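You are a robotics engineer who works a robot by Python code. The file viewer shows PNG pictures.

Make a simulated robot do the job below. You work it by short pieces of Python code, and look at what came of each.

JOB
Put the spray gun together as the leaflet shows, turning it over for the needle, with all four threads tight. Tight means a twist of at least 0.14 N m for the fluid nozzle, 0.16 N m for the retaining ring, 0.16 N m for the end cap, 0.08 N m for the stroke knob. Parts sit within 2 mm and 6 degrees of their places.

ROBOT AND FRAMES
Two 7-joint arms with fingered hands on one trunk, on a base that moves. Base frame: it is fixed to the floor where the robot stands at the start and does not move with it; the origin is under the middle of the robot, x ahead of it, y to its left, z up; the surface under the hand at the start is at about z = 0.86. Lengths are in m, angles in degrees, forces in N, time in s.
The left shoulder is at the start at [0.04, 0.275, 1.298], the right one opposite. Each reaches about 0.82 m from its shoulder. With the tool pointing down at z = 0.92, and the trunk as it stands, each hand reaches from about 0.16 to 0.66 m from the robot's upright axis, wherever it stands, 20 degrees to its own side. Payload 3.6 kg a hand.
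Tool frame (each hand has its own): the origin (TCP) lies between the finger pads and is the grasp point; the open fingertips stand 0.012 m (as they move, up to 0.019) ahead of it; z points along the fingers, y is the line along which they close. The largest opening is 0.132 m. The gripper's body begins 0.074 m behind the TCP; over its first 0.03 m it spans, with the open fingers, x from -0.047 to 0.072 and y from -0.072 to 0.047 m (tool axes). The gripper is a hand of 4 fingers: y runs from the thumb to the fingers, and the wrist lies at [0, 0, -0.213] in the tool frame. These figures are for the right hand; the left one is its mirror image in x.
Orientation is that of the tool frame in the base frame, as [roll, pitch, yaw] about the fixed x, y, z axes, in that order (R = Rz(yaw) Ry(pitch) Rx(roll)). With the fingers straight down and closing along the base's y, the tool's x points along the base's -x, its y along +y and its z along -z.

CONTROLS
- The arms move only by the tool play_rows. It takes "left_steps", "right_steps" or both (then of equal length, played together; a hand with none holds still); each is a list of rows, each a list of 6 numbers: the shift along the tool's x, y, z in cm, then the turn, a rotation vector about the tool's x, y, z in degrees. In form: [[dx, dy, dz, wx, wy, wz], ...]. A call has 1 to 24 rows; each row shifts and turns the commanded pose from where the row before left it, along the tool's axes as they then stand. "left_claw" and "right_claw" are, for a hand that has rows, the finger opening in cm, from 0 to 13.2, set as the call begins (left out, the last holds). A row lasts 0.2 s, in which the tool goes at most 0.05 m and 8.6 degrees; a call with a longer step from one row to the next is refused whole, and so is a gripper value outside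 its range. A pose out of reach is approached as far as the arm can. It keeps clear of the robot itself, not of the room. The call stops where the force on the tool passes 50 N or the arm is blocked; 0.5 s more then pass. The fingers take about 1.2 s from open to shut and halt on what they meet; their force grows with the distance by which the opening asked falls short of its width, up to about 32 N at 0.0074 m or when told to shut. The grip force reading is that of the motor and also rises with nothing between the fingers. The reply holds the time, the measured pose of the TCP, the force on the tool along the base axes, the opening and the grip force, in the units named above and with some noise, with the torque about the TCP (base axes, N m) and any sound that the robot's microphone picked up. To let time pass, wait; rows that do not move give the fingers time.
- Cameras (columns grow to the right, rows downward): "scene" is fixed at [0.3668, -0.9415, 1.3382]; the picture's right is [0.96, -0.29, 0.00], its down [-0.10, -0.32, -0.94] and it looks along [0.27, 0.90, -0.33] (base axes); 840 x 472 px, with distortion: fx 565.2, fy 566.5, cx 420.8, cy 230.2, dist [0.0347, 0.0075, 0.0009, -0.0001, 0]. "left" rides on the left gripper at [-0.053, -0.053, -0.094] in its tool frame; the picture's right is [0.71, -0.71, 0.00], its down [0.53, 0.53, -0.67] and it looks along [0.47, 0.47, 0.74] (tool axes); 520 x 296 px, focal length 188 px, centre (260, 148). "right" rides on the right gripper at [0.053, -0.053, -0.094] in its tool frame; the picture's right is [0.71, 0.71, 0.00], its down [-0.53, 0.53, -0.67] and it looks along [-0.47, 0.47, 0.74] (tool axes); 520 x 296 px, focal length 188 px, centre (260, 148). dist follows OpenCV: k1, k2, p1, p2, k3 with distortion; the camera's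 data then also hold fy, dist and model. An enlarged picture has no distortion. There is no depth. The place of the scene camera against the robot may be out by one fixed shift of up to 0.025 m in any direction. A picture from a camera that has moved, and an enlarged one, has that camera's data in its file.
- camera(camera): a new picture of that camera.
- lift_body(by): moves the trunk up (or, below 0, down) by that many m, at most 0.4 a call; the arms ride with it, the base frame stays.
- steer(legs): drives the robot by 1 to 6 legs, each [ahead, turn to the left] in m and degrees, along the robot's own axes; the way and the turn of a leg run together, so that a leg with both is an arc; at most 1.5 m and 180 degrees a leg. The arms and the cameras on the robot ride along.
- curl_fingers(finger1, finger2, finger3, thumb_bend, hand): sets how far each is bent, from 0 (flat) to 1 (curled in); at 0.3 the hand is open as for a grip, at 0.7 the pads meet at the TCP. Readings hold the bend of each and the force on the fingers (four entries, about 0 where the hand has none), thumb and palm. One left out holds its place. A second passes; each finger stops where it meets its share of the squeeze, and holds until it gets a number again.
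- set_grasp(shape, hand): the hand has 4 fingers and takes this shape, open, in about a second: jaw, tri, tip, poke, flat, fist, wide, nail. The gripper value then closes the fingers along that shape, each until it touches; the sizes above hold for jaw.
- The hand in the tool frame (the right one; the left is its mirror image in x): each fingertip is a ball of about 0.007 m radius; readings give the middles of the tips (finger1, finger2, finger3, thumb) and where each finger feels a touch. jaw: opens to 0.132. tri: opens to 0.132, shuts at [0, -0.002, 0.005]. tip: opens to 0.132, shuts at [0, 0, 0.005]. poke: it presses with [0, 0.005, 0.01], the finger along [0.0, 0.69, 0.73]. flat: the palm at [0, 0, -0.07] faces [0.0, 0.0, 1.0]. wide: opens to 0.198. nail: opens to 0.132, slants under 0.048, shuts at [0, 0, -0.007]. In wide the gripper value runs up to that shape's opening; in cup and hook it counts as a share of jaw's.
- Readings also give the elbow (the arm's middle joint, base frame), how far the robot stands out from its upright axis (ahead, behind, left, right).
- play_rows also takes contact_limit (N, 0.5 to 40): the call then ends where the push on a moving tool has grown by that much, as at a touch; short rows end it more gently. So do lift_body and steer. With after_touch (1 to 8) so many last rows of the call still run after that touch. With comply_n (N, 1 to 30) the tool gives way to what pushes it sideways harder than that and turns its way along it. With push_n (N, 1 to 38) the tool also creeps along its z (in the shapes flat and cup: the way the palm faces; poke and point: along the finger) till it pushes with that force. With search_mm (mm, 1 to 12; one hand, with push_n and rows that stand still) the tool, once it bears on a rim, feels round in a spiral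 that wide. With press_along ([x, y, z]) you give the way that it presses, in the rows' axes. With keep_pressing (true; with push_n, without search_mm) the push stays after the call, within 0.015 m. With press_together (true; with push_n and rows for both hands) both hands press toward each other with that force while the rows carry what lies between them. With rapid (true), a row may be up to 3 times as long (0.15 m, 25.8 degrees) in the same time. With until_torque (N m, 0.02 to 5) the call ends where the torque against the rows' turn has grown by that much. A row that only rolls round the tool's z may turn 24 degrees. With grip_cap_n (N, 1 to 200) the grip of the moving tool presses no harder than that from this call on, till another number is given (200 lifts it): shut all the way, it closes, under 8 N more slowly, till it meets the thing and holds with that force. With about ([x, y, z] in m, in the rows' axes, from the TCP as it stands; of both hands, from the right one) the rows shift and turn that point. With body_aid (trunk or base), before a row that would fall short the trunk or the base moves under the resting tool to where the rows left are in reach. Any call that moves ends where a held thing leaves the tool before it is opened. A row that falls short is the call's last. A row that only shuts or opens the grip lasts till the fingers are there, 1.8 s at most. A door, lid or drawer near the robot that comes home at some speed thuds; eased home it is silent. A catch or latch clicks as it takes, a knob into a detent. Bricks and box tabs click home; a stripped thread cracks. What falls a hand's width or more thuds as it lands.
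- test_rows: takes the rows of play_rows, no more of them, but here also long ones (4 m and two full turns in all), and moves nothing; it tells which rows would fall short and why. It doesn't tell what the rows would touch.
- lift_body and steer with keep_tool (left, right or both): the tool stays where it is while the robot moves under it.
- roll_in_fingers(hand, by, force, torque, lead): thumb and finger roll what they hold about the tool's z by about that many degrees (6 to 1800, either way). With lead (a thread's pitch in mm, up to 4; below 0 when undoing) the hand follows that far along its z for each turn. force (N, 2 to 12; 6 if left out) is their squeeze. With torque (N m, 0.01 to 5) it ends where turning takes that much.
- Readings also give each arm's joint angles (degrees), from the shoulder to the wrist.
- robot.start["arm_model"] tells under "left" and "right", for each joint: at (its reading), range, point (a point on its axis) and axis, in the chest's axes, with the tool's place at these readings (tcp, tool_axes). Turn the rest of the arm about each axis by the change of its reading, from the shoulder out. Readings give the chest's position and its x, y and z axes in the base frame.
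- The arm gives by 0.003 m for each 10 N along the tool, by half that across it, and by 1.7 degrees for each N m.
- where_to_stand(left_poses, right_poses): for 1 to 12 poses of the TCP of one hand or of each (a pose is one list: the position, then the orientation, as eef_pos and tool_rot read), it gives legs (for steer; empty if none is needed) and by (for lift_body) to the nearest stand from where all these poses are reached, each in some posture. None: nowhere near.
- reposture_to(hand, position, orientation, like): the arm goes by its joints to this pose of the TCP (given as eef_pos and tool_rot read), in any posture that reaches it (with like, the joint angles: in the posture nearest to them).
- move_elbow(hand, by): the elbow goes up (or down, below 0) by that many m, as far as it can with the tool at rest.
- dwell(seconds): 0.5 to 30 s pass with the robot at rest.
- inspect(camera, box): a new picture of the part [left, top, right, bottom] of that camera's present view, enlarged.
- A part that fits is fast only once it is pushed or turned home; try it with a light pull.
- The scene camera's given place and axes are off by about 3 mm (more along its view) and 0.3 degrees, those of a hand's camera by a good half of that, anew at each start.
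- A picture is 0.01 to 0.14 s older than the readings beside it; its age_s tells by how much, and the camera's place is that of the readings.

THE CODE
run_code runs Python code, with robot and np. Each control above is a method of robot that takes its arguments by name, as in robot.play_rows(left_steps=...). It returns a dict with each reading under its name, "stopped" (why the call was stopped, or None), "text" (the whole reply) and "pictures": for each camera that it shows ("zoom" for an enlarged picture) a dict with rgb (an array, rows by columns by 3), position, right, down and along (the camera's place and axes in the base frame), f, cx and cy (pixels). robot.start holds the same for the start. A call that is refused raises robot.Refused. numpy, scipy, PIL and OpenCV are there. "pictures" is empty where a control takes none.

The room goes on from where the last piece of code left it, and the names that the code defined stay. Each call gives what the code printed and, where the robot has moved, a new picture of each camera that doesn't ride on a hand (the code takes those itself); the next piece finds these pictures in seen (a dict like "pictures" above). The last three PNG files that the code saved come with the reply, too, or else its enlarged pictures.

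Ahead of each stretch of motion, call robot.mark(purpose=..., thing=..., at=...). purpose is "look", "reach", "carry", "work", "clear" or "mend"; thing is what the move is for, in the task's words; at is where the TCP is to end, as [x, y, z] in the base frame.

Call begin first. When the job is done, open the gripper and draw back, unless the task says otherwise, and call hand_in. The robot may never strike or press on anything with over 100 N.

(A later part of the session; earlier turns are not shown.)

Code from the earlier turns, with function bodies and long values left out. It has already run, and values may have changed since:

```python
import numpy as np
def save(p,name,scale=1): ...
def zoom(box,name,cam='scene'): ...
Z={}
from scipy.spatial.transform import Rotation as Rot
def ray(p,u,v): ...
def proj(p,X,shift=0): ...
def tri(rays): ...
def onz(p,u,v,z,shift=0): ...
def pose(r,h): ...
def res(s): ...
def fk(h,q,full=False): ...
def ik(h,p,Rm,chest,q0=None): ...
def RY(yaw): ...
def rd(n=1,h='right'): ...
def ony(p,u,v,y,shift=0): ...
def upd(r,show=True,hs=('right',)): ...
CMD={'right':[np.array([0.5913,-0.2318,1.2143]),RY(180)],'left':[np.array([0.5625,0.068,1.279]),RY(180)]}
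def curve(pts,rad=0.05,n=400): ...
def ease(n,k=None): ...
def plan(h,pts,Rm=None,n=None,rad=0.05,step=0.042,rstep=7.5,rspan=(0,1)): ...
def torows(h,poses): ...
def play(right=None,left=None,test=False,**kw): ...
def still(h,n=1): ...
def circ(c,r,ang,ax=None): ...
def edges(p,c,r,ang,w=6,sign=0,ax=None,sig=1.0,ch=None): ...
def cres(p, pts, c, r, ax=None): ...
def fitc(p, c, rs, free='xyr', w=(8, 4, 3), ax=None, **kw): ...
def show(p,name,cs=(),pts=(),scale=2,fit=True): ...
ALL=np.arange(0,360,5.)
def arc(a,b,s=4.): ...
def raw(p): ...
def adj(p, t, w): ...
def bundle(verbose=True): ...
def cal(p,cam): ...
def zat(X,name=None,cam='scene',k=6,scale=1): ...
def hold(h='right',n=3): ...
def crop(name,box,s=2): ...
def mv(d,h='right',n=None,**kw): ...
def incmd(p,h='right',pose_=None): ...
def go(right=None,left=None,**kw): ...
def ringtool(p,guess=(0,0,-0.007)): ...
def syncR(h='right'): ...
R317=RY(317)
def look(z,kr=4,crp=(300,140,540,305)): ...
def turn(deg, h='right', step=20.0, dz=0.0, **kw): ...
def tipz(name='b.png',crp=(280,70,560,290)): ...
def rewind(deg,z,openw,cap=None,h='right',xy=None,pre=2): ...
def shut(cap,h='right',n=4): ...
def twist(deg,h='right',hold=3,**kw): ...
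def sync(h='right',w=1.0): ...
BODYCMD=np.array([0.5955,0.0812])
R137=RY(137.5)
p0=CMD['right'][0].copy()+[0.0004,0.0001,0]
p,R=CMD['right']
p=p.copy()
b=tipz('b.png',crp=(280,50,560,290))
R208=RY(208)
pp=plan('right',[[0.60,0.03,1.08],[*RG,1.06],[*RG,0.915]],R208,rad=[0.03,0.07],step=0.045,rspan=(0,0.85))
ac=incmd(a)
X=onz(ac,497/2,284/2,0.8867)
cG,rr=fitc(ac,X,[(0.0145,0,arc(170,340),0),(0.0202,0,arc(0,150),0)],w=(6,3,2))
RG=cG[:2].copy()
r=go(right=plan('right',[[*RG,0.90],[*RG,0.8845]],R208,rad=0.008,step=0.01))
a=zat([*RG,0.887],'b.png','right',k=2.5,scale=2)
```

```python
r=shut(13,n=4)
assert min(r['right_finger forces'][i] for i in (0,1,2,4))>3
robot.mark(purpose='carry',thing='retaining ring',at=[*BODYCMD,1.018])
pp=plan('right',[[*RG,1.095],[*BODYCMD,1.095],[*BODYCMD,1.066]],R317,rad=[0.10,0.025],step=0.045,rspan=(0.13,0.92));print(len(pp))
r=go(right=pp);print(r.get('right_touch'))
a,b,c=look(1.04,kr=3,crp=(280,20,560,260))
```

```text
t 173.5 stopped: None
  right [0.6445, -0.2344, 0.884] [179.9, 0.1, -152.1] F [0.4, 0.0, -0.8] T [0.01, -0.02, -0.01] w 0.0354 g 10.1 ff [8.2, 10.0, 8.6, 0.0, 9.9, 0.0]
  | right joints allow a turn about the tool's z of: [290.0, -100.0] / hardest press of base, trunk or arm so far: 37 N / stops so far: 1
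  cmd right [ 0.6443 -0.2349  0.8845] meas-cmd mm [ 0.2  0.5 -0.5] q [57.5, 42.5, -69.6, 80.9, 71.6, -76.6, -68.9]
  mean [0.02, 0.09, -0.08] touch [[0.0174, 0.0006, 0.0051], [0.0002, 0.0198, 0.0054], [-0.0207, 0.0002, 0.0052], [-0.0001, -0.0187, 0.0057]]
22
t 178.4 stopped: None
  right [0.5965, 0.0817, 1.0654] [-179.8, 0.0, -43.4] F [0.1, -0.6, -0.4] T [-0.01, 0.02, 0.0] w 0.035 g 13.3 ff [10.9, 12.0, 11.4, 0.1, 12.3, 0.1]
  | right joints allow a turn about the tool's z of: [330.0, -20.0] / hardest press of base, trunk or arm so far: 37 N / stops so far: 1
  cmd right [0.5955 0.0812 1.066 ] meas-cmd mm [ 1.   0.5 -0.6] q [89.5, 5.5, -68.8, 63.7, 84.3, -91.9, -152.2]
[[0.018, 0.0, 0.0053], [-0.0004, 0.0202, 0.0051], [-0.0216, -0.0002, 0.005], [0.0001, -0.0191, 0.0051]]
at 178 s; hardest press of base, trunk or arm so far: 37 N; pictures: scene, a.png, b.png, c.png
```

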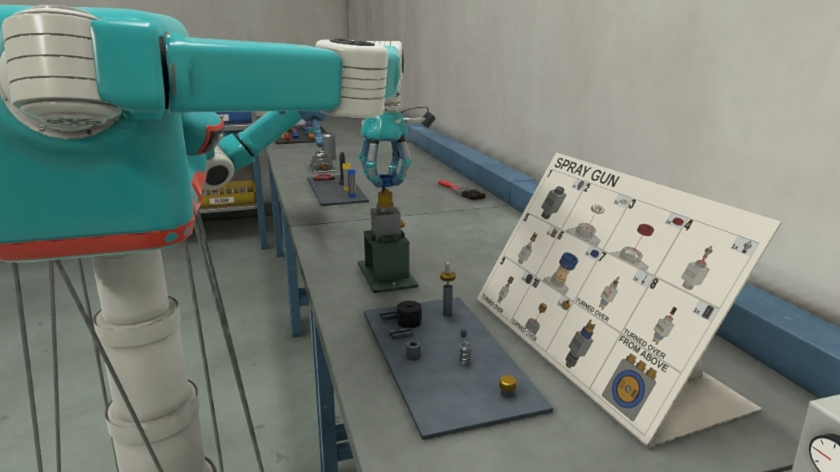

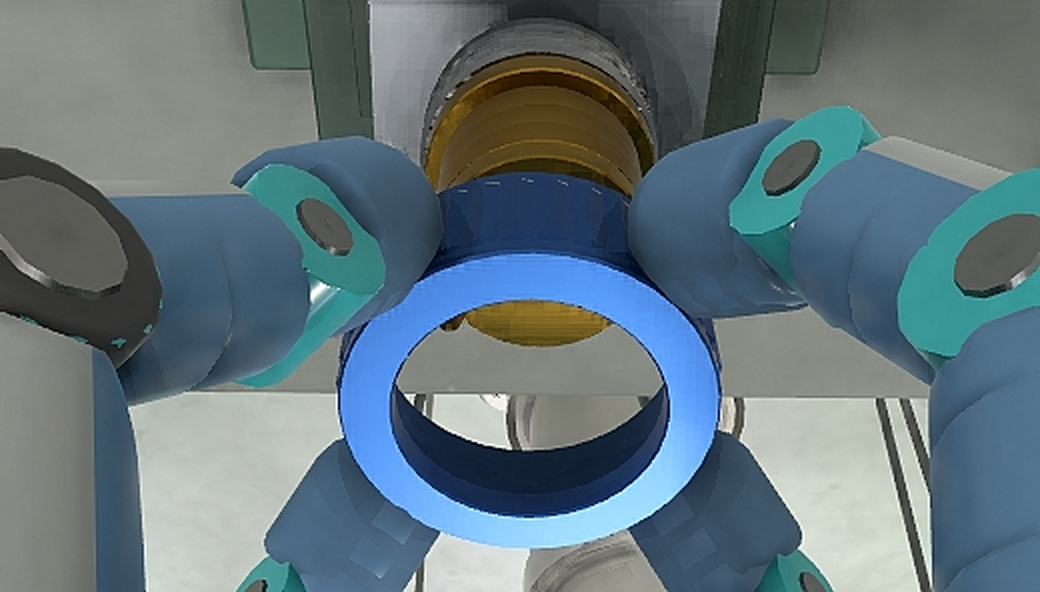

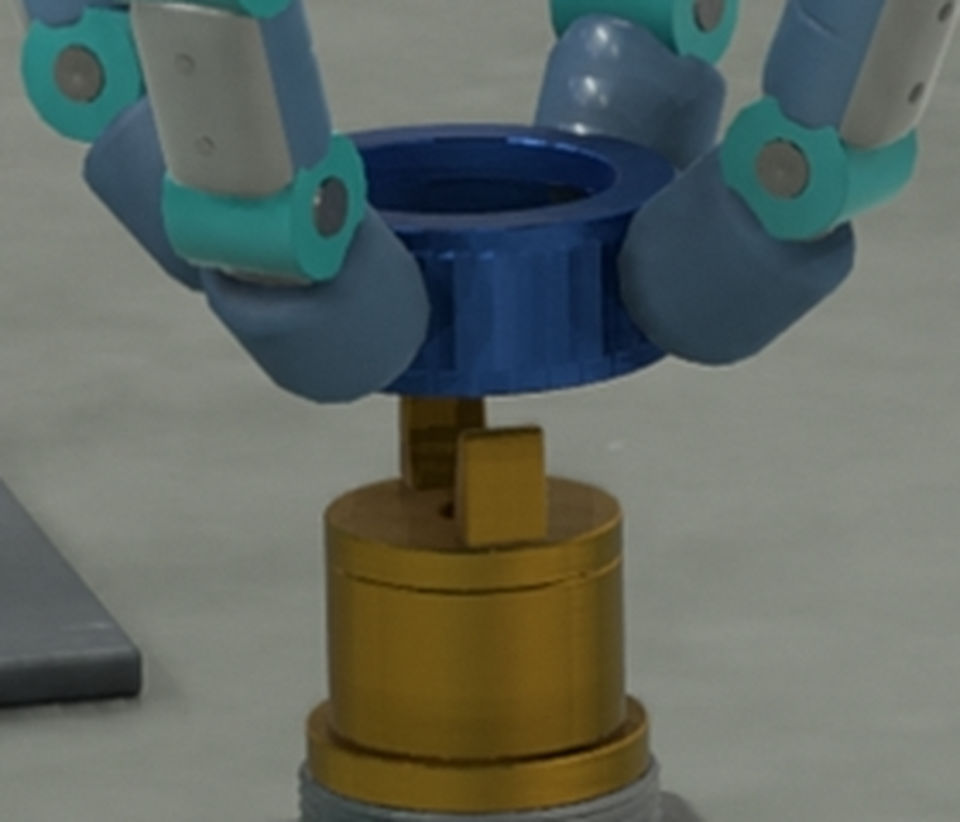

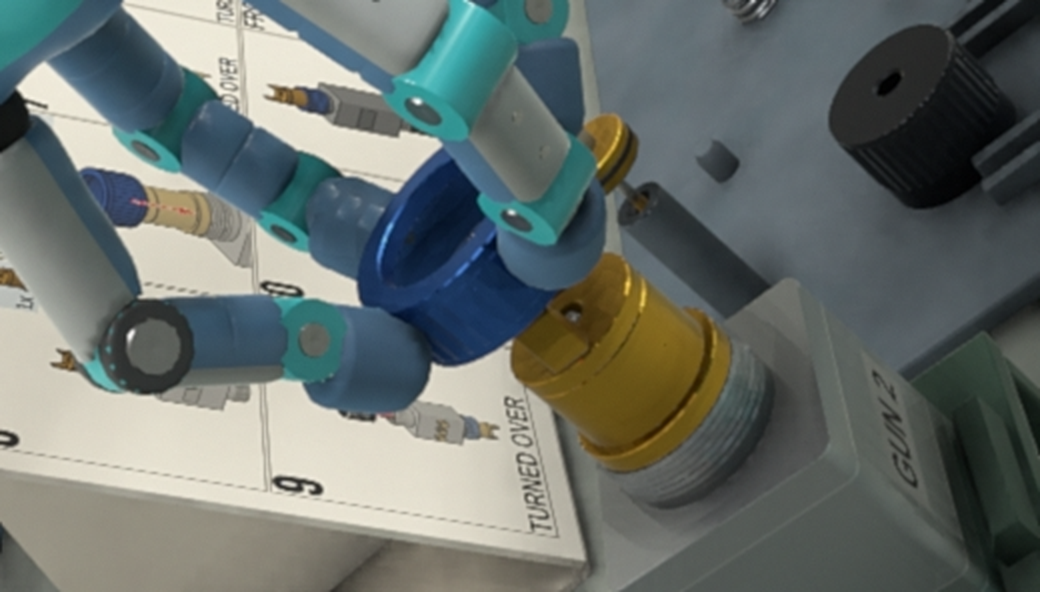

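```python
ac=incmd(a);P,R=CMD['right']
cG,rr=fitc(ac,onz(ac,530/2,408/2,P[2]+0.0027),[(0.0144,0,ALL,0),(0.0200,0,arc(100,260),0)],w=(6,3,2));print('in tool',R.T@(cG-P)*1000)
ab=incmd(a);cF,rr=fitc(ab,onz(ab,541/2,160/2,1.0115),[(0.0162,0,arc(-70,70),0)],w=(5,3,2))
bs=dict(b);cS,_=fitc(bs,[0.5945,0.082,1.068],[(0.0144,0,arc(-110,100),0)],free='xzr',w=(4,3,2))
bs2=dict(b);cS2,_=fitc(bs2,[0.595,0.082,1.0335],[(0.0140,0,np.r_[arc(-60,40),arc(140,220)],0)],free='xzr',w=(3,2))
show(ab,'a.png',cs=[(cG,0.0144),(cG,0.02)]);show(bs,'b.png',cs=[(cS2,0.014)],scale=3.43);crop('b.png',(960,68,1920,890),1)
```

```text
fit [ 596.53   82.01 1068.7 ] r [14.61 19.63] med px 0.01 n 112
in tool [ 0.2004 -1.2963 -2.7   ]
fit [ 596.79   80.31 1011.5 ] r [15.58] med px 0.23 n 31
fit [ 597.93   82.   1067.32] r [10.65] med px 0.48 n 33
fit [ 594.98   82.   1032.93] r [13.76] med px 0.22 n 35
at 178 s; hardest press of base, trunk or arm so far: 37 N; pictures: a.png, b.png
```

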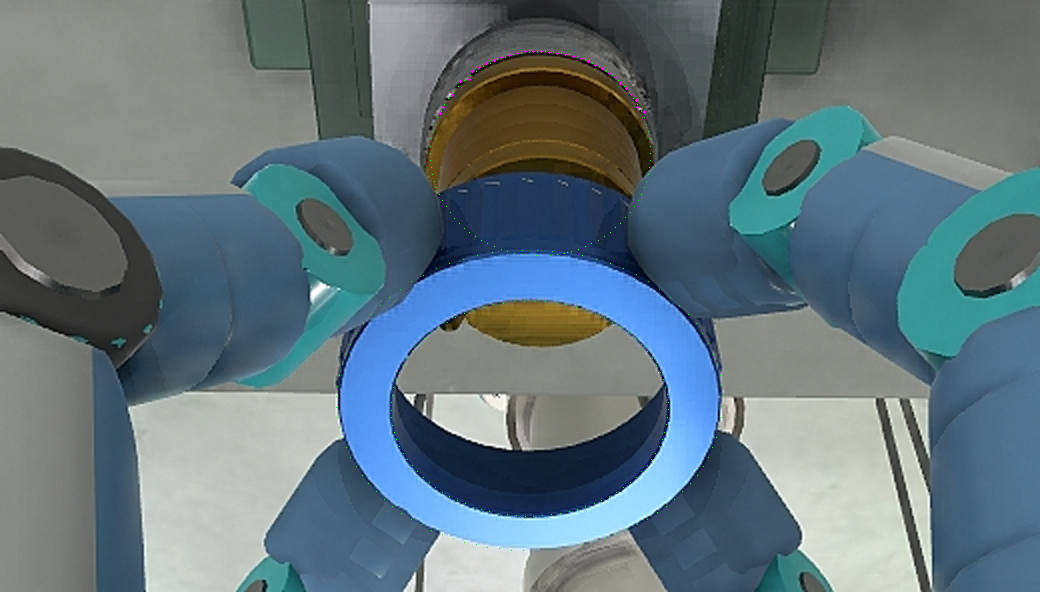

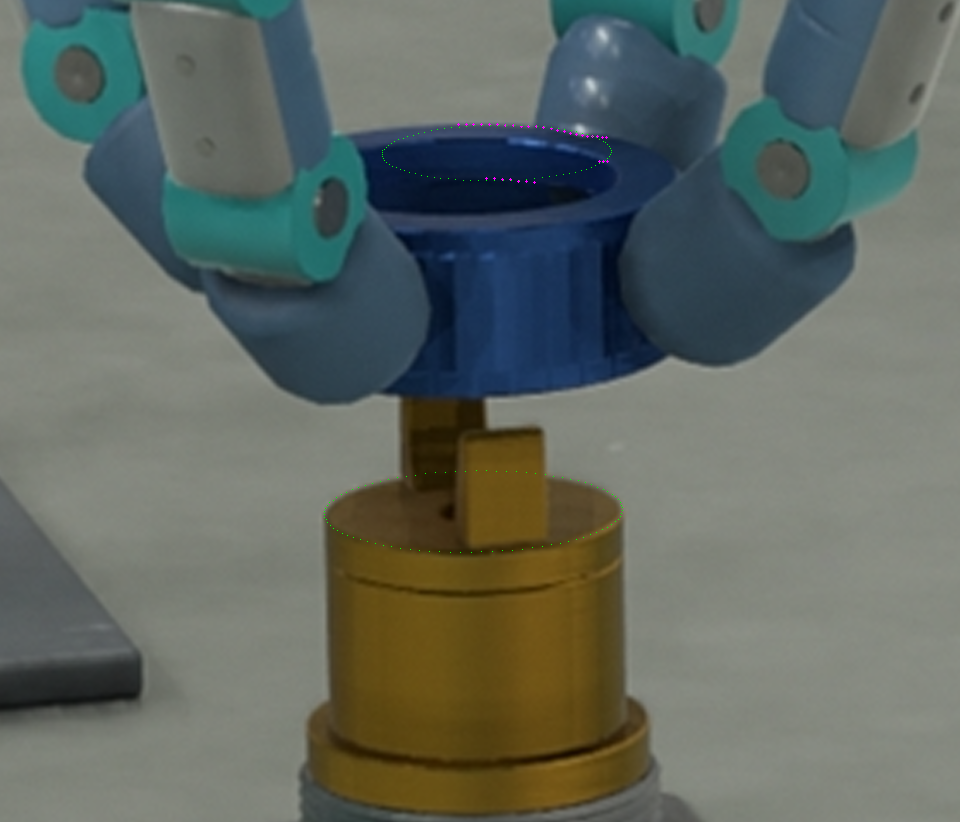

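```python
p0=CMD['right'][0].copy()+[0.0,-0.0016,0]
r=go(right=[(p0+[0,0.0005,-0.002],R317)]+[(p0+[0,0,-z/1000],R317) for z in (7,14,20,24,25)])
a,b,c=look(1.037,kr=4,crp=(280,50,560,290))
```

```text
t 180.1 stopped: None
  right [0.5966, 0.08, 1.041] [-179.7, 0.0, -43.4] F [-0.5, -0.2, -0.4] T [-0.01, 0.01, 0.0] w 0.035 g 13.4 ff [10.9, 12.0, 11.4, 0.0, 12.3, 0.0]
  | right joints allow a turn about the tool's z of: [330.0, -20.0] / hardest press of base, trunk or arm so far: 37 N / stops so far: 1
  cmd right [0.5955 0.0796 1.041 ] meas-cmd mm [ 1.1  0.4 -0. ] q [87.1, 5.1, -70.3, 63.8, 82.6, -90.0, -152.3]
at 180 s; hardest press of base, trunk or arm so far: 37 N; pictures: scene, a.png, b.png, c.png
```

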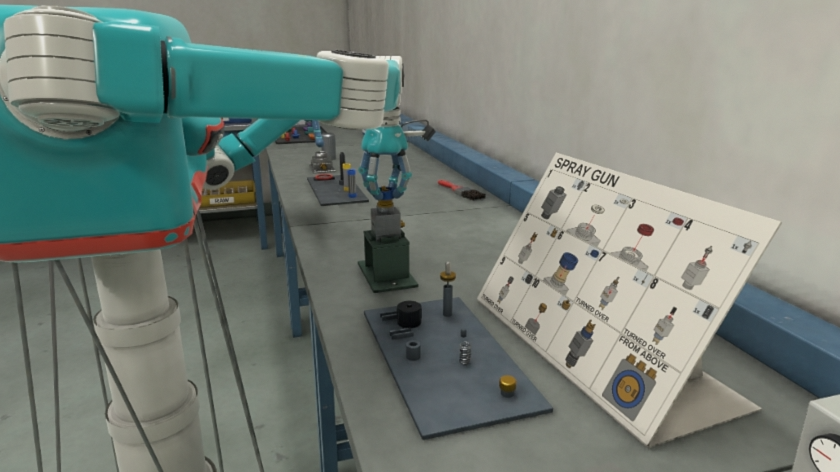

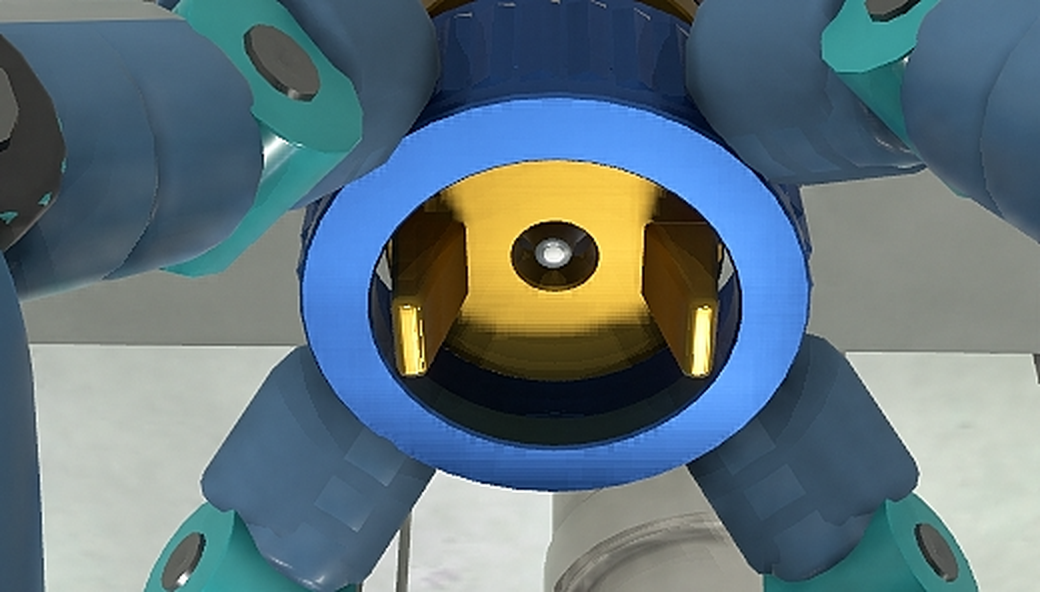

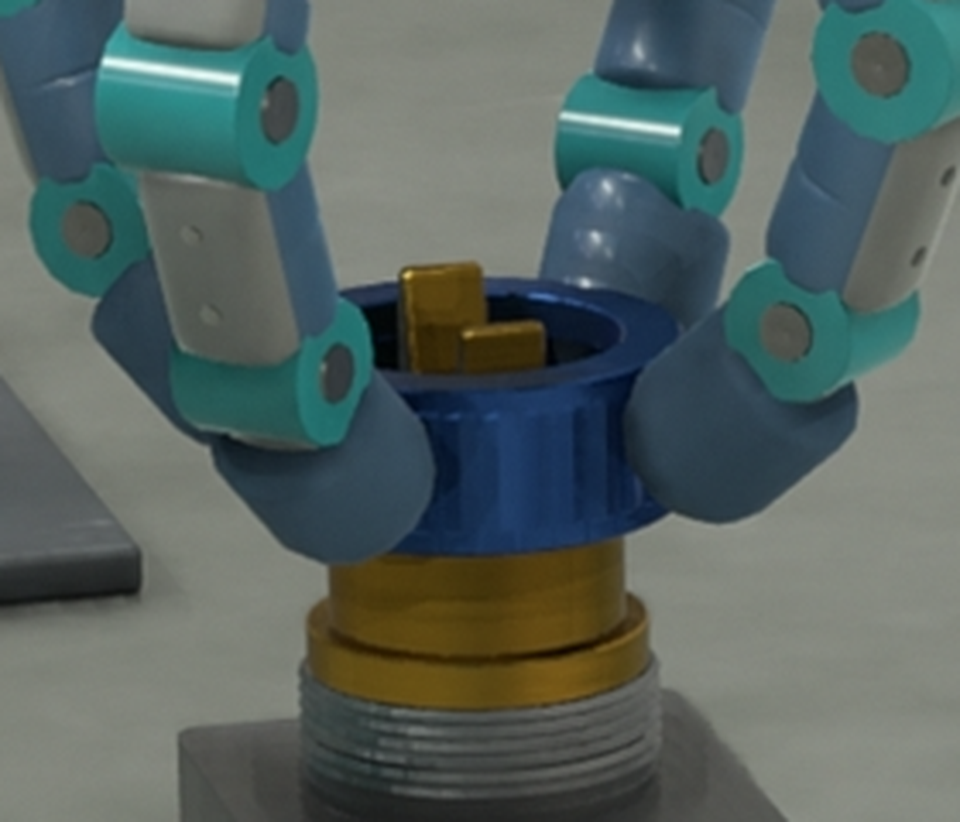

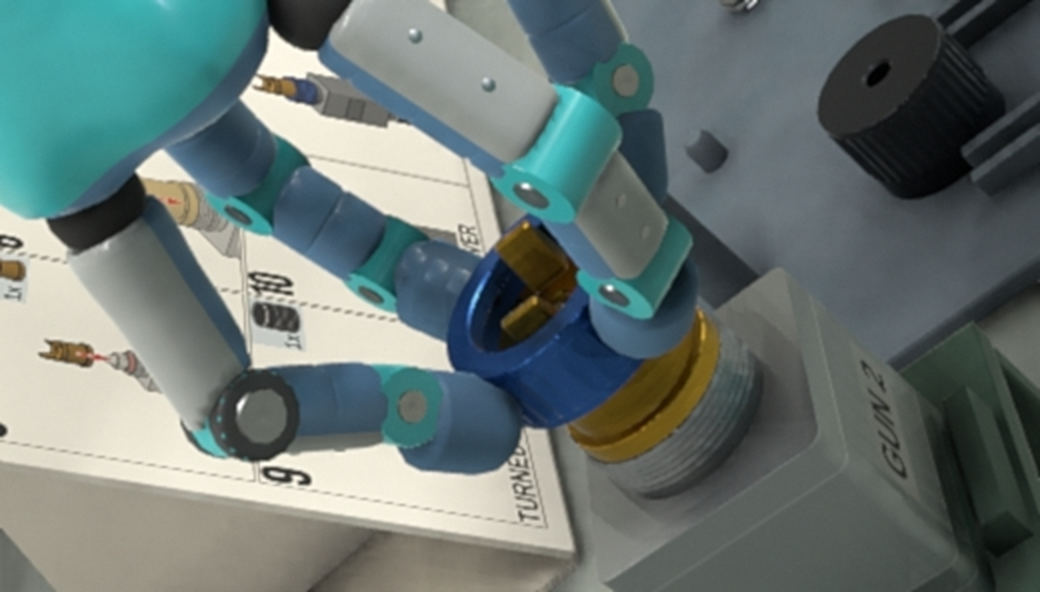

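```python
p0=CMD['right'][0].copy()+[0.0002,0,0];AX=p0[:2].copy()
r=go(right=[(p0+[0,0,-z/1000],R317) for z in (2,5,8,11,14,17,20,23)],contact_limit=4)
CMD['right']=[np.array([*AX,CMD['right'][0][2] if not r['stopped'] else r['right_eef_pos'][2]]),R317]
r=go(right=still('right',7),push_n=4);print(r.get('right_mean force'))
CMD['right']=[np.array([*AX,r['right_eef_pos'][2]]),R317]
a,b,c=look(1.025,kr=4,crp=(280,70,560,310))
```

```text
t 182.3 stopped: stopped in row 8 (right hand): the force on the tool changed by as much as was asked; the commanded pose now lies on the row's line, as far along as the tool got
  right [0.5974, 0.0806, 1.0219] [-179.7, 0.0, -43.4] F [0.7, -1.2, 1.5] T [-0.05, -0.02, -0.02] w 0.0353 g 13.1 ff [12.0, 12.7, 12.1, 0.0, 13.1, 0.1]
  | right joints allow a turn about the tool's z of: [330.0, -20.0] / hardest press of base, trunk or arm so far: 37 N / stops so far: 1 / stopped in row 8 (right hand): the force on the tool changed by as much as was asked; the commanded pose now lies on the row's line, as far along as the tool got
  cmd right [0.5974 0.0806 1.0219] meas-cmd mm [0. 0. 0.] q [85.4, 4.3, -71.2, 63.0, 81.3, -88.6, -152.7]
t 184.2 stopped: None
  right [0.5973, 0.0805, 1.0216] [-179.6, 0.1, -43.4] F [2.2, 2.3, 3.6] T [0.01, -0.01, 0.01] w 0.0357 g 13.2 ff [11.9, 12.6, 12.8, 0.1, 13.6, 0.0]
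  | right joints allow a turn about the tool's z of: [330.0, -20.0] / hardest press of base, trunk or arm so far: 37 N / stops so far: 1
  cmd right [0.5973 0.0805 1.0216] meas-cmd mm [0. 0. 0.] q [85.3, 4.5, -71.2, 63.3, 81.2, -88.5, -152.6]
[1.46, 1.2, 3.75]
at 184 s; hardest press of base, trunk or arm so far: 37 N; pictures: scene, a.png, b.png, c.png
```

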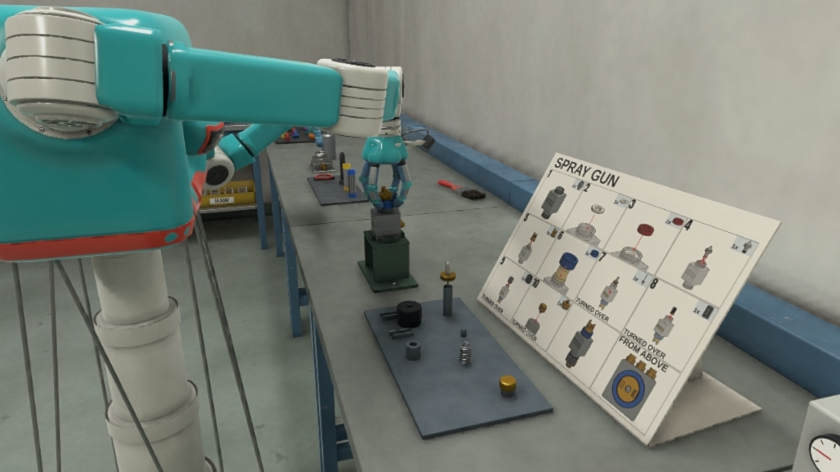

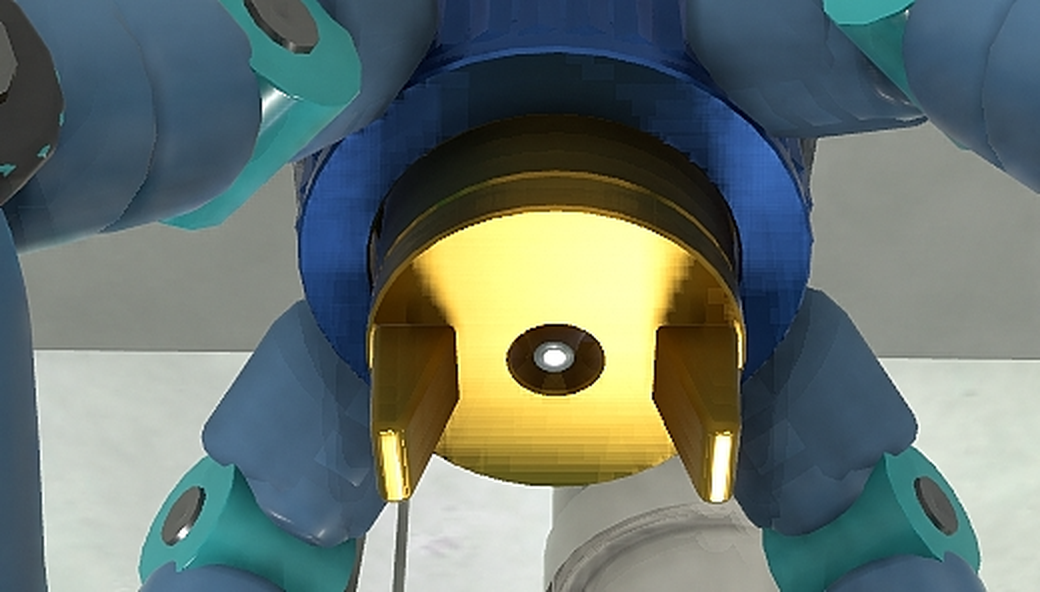

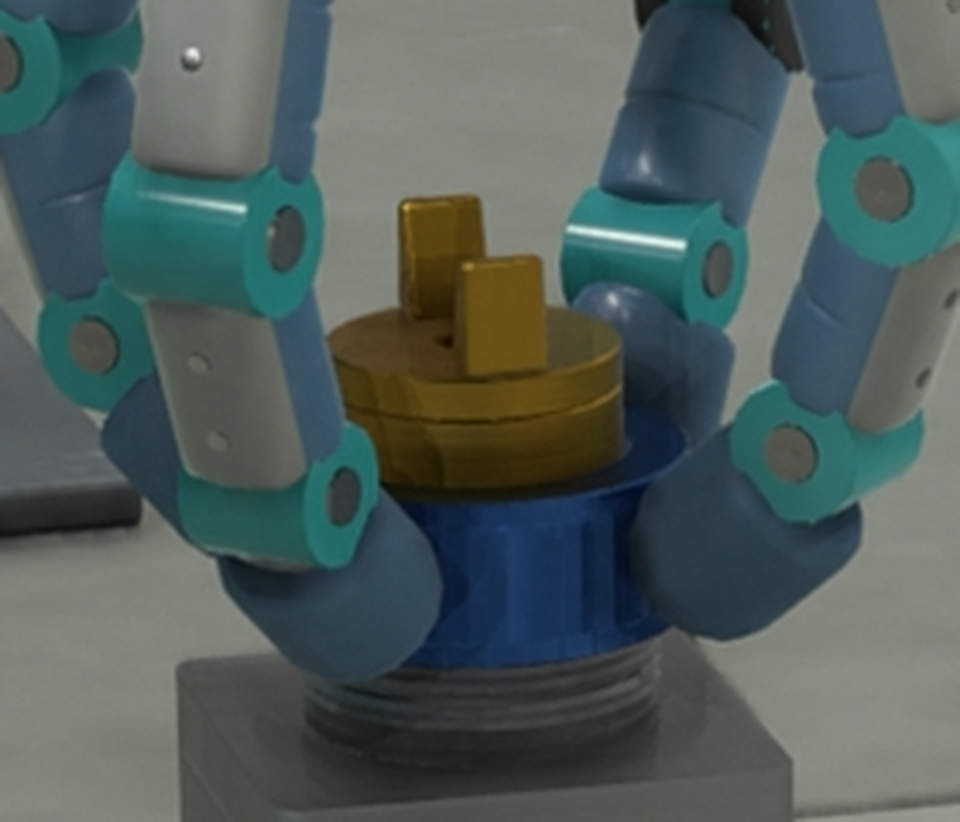

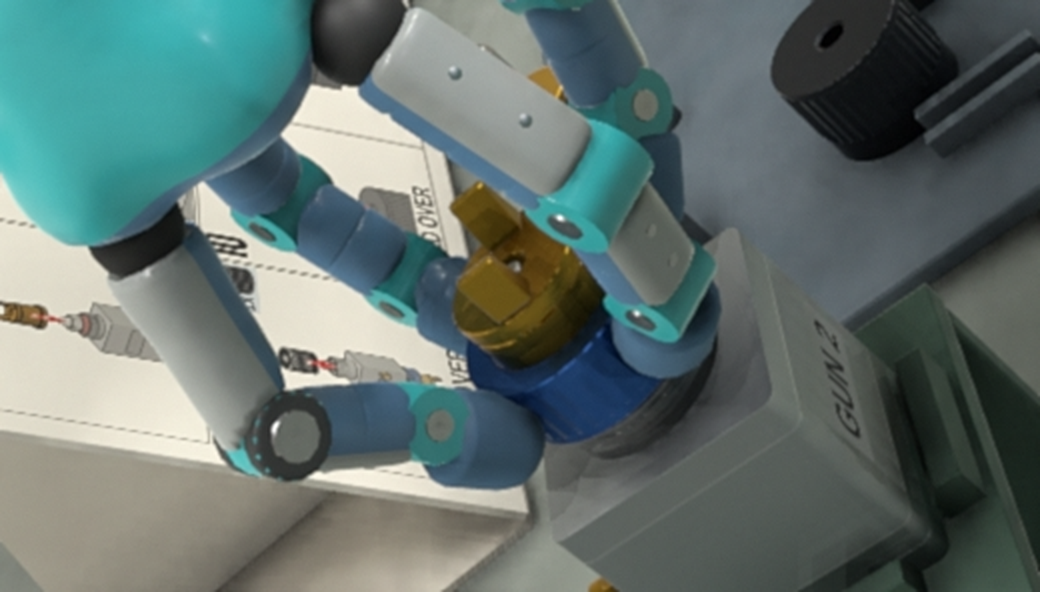

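```python
def turn(deg,h='right',step=20.,dz=0.,ecc=(0,0),shift=(0,0),**kw):
    p,R=CMD[h];e=np.array([ecc[0],ecc[1],0.])/1000;Cc=p+R@e+np.array([shift[0],shift[1],0])/1000
    for n in range(1,25):
        u=np.r_[0,ease(n,k=1.6)]
        if np.diff(u).max()*abs(deg)<=step: break
    poses=[]
    for x in ease(n,k=1.6):
        Q=R@Rot.from_euler('z',deg*x,degrees=True).as_matrix();poses.append((Cc-Q@e+[0,0,dz*x],Q))
    r=go(**{h:poses},**kw)
    if r['stopped'] or 'push_n' in kw:
        Q=RY(r[h+'_tool_rot'][2]) if r['stopped'] else poses[-1][1];q=Cc-Q@e
        CMD[h]=[np.array([q[0],q[1],r[h+'_eef_pos'][2]]),Q]
    global AXIS;AXIS=Cc[:2].copy()
    return r
robot.mark(purpose='work',thing='retaining ring: screw it on',at=[*AX,1.016])
r=turn(270,push_n=4,until_torque=0.12,ecc=(-1.2,0.1),shift=(0.3,0.3))
print(r.get('right_touch'),AXIS);b=tipz('b.png',crp=(280,70,560,310))
```

```text
t 187.7 stopped: None
  right [0.596, 0.0826, 1.0211] [-179.8, -0.1, 47.0] F [0.1, 1.9, 2.1] T [0.0, 0.0, 0.05] w 0.0357 g 12.6 ff [11.9, 12.5, 12.4, 0.0, 13.7, 0.0]
  | right joints allow a turn about the tool's z of: [50.0, -290.0] / hardest press of base, trunk or arm so far: 37 N / stops so far: 1
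  cmd right [0.596  0.0826 1.0211] meas-cmd mm [0. 0. 0.] q [71.4, -4.9, -46.2, 61.8, 52.3, -105.2, 109.6]
[[0.0188, 0.0007, 0.0049], [-0.0001, 0.0205, 0.005], [-0.0208, 0.0003, 0.0046], [-0.0002, -0.0192, 0.0053]] [0.5951 0.0806]
at 188 s; hardest press of base, trunk or arm so far: 37 N; pictures: scene, b.png
```

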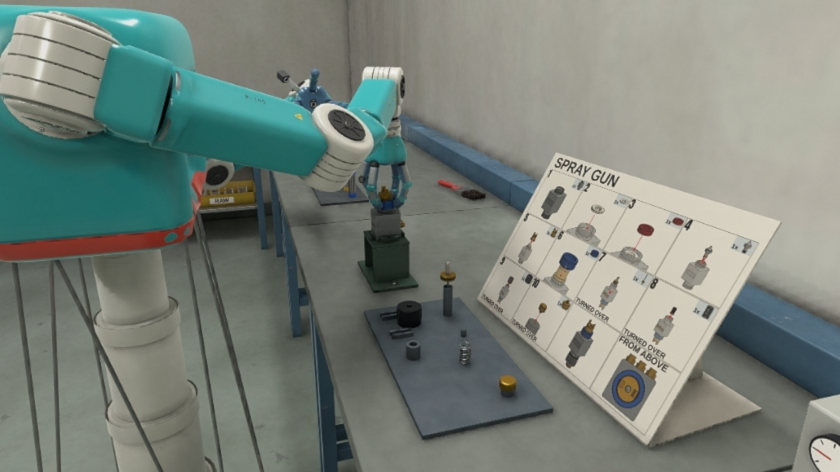

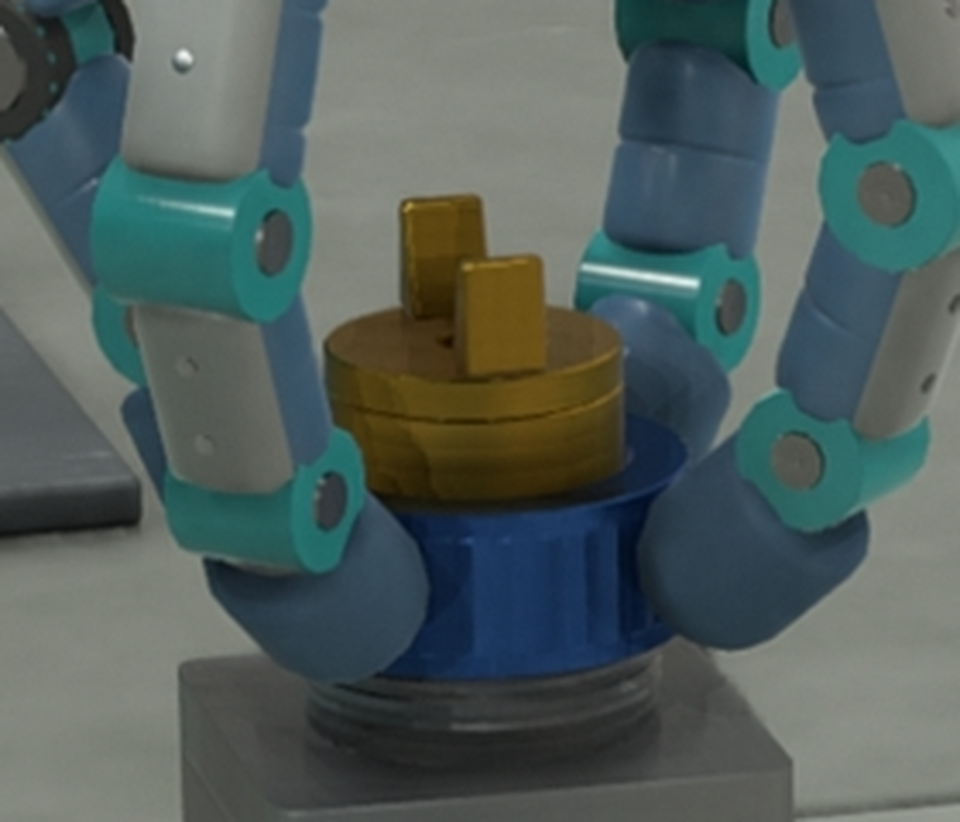

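```python
AXR=AXIS+[0,0.0004]
def stroke(back,fwd,openw,cap,xy,z=None,tq=0.12,step=17,push=3,name='b.png',crp=(280,70,560,310)):
    z=CMD['right'][0][2] if z is None else z
    rewind(back,z,openw,pre=2,xy=xy)
    r=shut(cap,n=3)
    t=np.array([x if x is not None else [np.nan]*3 for x in r['right_touch']]);e=((t[0,0]+t[2,0])*500,(t[1,1]+t[3,1])*500)
    e=(0,0) if np.isnan(e).any() else tuple(0.7*np.array(e))
    r=turn(fwd,push_n=push,until_torque=tq,ecc=e,step=step)
    print('ecc',np.round(e,1),r.get('right_touch'));tipz(name,crp=crp);return r
r=stroke(270,270,4.8,9,AXR,name='a.png')
if not r['stopped']: r=stroke(270,270,4.8,9,AXR,name='b.png')
```

```text
t 192.0 stopped: None
  right [0.5943, 0.0805, 1.0201] [179.7, -0.1, -43.0] F [0.5, -0.2, 0.1] T [0.01, -0.02, -0.02] w 0.0472 g 0.0 ff [0.0, 0.0, 0.0, 0.1, 0.0, 0.1]
  | right joints allow a turn about the tool's z of: [330.0, -20.0] / hardest press of base, trunk or arm so far: 37 N / stops so far: 1
  cmd right [0.5951 0.081  1.0211] meas-cmd mm [-0.8 -0.5 -1. ] q [83.7, 3.2, -68.8, 62.4, 78.2, -90.7, -153.5]
t 193.6 stopped: None
  right [0.5942, 0.081, 1.0198] [179.8, -0.1, -43.3] F [0.1, 0.8, 0.1] T [0.03, 0.03, 0.01] w 0.035 g 7.1 ff [6.1, 6.7, 5.8, 0.1, 6.6, 0.0]
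  | right joints allow a turn about the tool's z of: [330.0, -20.0] / hardest press of base, trunk or arm so far: 37 N / stops so far: 1
  cmd right [0.5951 0.081  1.0211] meas-cmd mm [-0.9 -0.  -1.3] q [83.7, 3.2, -68.8, 62.4, 78.2, -90.7, -153.2]
  mean [0.23, -0.17, -0.08] touch [[0.0203, 0.0004, 0.0051], [-0.0004, 0.0211, 0.0057], [-0.02, 0.0005, 0.0056], [-0.0001, -0.0195, 0.0049]]
t 197.6 stopped: None
  right [0.5931, 0.0803, 1.0171] [179.8, 0.0, 46.7] F [1.8, -0.3, 3.7] T [-0.03, -0.02, 0.06] w 0.0347 g 9.5 ff [8.8, 9.0, 8.0, 0.1, 8.7, 0.1]
  | right joints allow a turn about the tool's z of: [0.0, -290.0] / hardest press of base, trunk or arm so far: 37 N / stops so far: 1
  cmd right [0.5931 0.0803 1.0171] meas-cmd mm [0. 0. 0.] q [67.7, -8.1, -40.2, 62.2, 43.4, -108.7, 106.8]
ecc [0.1 0.6] [[0.0206, -0.0002, 0.005], [0.0001, 0.0204, 0.0044], [-0.02, 0.001, 0.0046], [-0.0005, -0.0193, 0.0045]]
t 201.9 stopped: None
  right [0.5946, 0.0813, 1.0151] [179.9, -0.1, -42.9] F [0.3, -0.7, 0.9] T [-0.02, -0.04, 0.0] w 0.0465 g 0.1 ff [0.0, 0.1, 0.1, 0.1, 0.0, 0.0]
  | right joints allow a turn about the tool's z of: [300.0, -20.0] / hardest press of base, trunk or arm so far: 37 N / stops so far: 1
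  cmd right [0.5951 0.081  1.0171] meas-cmd mm [-0.5  0.3 -2. ] q [82.4, 2.5, -67.5, 62.0, 76.2, -91.3, -154.0]
t 203.3 stopped: None
  right [0.5945, 0.0811, 1.0146] [179.9, -0.2, -43.2] F [0.8, -0.9, 0.6] T [-0.03, 0.03, -0.03] w 0.0344 g 9.5 ff [8.2, 9.2, 8.0, 0.0, 9.4, 0.1]
  | right joints allow a turn about the tool's z of: [300.0, -20.0] / hardest press of base, trunk or arm so far: 37 N / stops so far: 1
  cmd right [0.5951 0.081  1.0171] meas-cmd mm [-0.6  0.1 -2.5] q [82.3, 2.5, -67.5, 62.1, 76.1, -91.3, -153.7]
  mean [0.22, -0.06, 0.11] touch [[0.0196, 0.0, 0.005], [-0.0001, 0.0199, 0.0051], [-0.0199, 0.0005, 0.0046], [0.0006, -0.0191, 0.0054]]
t 207.4 stopped: None
  right [0.5947, 0.0808, 1.0138] [179.8, 0.2, 47.0] F [1.1, -0.7, 3.1] T [0.02, -0.03, 0.04] w 0.0346 g 8.8 ff [9.0, 9.7, 8.2, 0.1, 9.3, 0.1]
  | right joints allow a turn about the tool's z of: [0.0, -290.0] / hardest press of base, trunk or arm so far: 37 N / stops so far: 1
  cmd right [0.5947 0.0808 1.0138] meas-cmd mm [0. 0. 0.] q [65.7, -10.2, -36.9, 61.5, 38.3, -109.8, 104.2]
ecc [-0.1  0.3] [[0.0201, 0.0, 0.0041], [-0.0001, 0.0202, 0.0049], [-0.0198, 0.0, 0.0048], [0.0, -0.0191, 0.0047]]
at 207 s; hardest press of base, trunk or arm so far: 37 N; pictures: scene, a.png, b.png
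```

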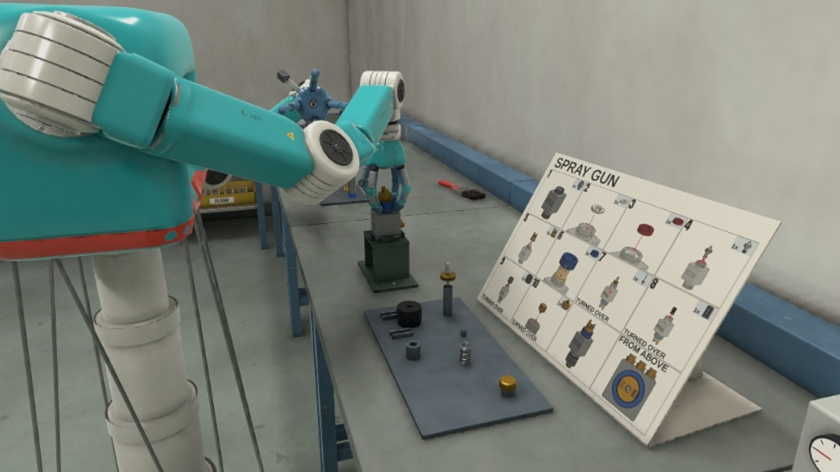

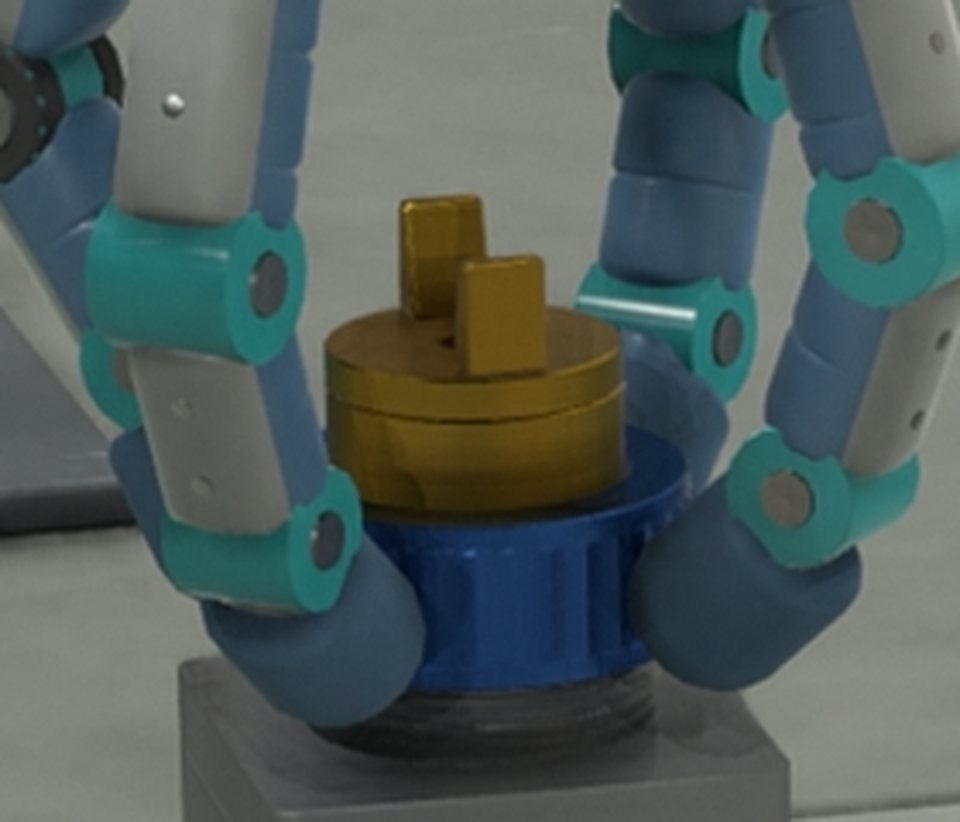

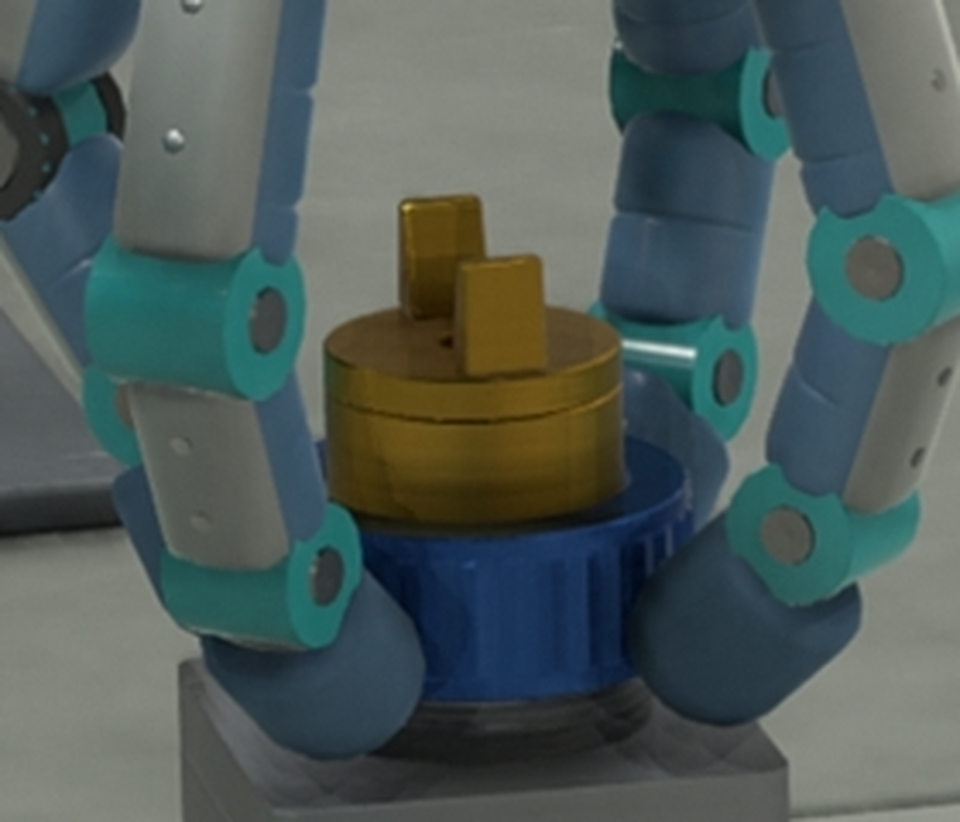

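```python
r=stroke(270,225,4.8,9,AXR+[0.0005,0],z=1.0138+0.0065,name='a.png')
```

```text
t 211.7 stopped: None
  right [0.5962, 0.0807, 1.0203] [179.9, 0.0, -42.9] F [-0.3, 0.1, 1.1] T [-0.02, -0.03, 0.01] w 0.0477 g 0.0 ff [0.0, 0.0, 0.0, 0.0, 0.1, 0.0]
  | right joints allow a turn about the tool's z of: [290.0, -20.0] / hardest press of base, trunk or arm so far: 37 N / stops so far: 1
  cmd right [0.5956 0.081  1.0203] meas-cmd mm [ 0.6 -0.3  0. ] q [82.2, 2.6, -66.5, 62.2, 75.6, -92.1, -154.1]
t 213.0 stopped: None
  right [0.5959, 0.0805, 1.0199] [180.0, 0.1, -43.1] F [0.5, 0.4, -0.5] T [0.02, -0.01, -0.05] w 0.0348 g 9.2 ff [8.0, 8.6, 7.8, 0.0, 8.8, 0.0]
  | right joints allow a turn about the tool's z of: [290.0, -20.0] / hardest press of base, trunk or arm so far: 37 N / stops so far: 1
  cmd right [0.5956 0.081  1.0203] meas-cmd mm [ 0.3 -0.5 -0.4] q [82.1, 2.7, -66.5, 62.5, 75.6, -92.0, -153.8]
  mean [0.33, 0.25, 0.17] touch [[0.0205, -0.0001, 0.0049], [0.0, 0.0197, 0.0045], [-0.0205, 0.0002, 0.0049], [0.0002, -0.0187, 0.0045]]
t 216.4 stopped: None
  right [0.5949, 0.0807, 1.0194] [-179.9, 0.1, 92.0] F [1.4, -0.4, 2.3] T [0.01, -0.01, 0.02] w 0.0356 g 8.6 ff [8.1, 10.0, 8.5, 0.0, 9.0, 0.0]
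  | right joints allow a turn about the tool's z of: [20.0, -240.0] / hardest press of base, trunk or arm so far: 37 N / stops so far: 1
  cmd right [0.5949 0.0807 1.0194] meas-cmd mm [0. 0. 0.] q [68.8, -6.8, -42.6, 62.1, 46.8, -107.3, 62.7]
ecc [0.  0.3] [[0.0198, 0.0004, 0.0046], [0.0003, 0.0203, 0.0047], [-0.0197, 0.0, 0.0049], [0.0001, -0.0194, 0.0053]]
at 216 s; hardest press of base, trunk or arm so far: 37 N; pictures: scene, a.png
```

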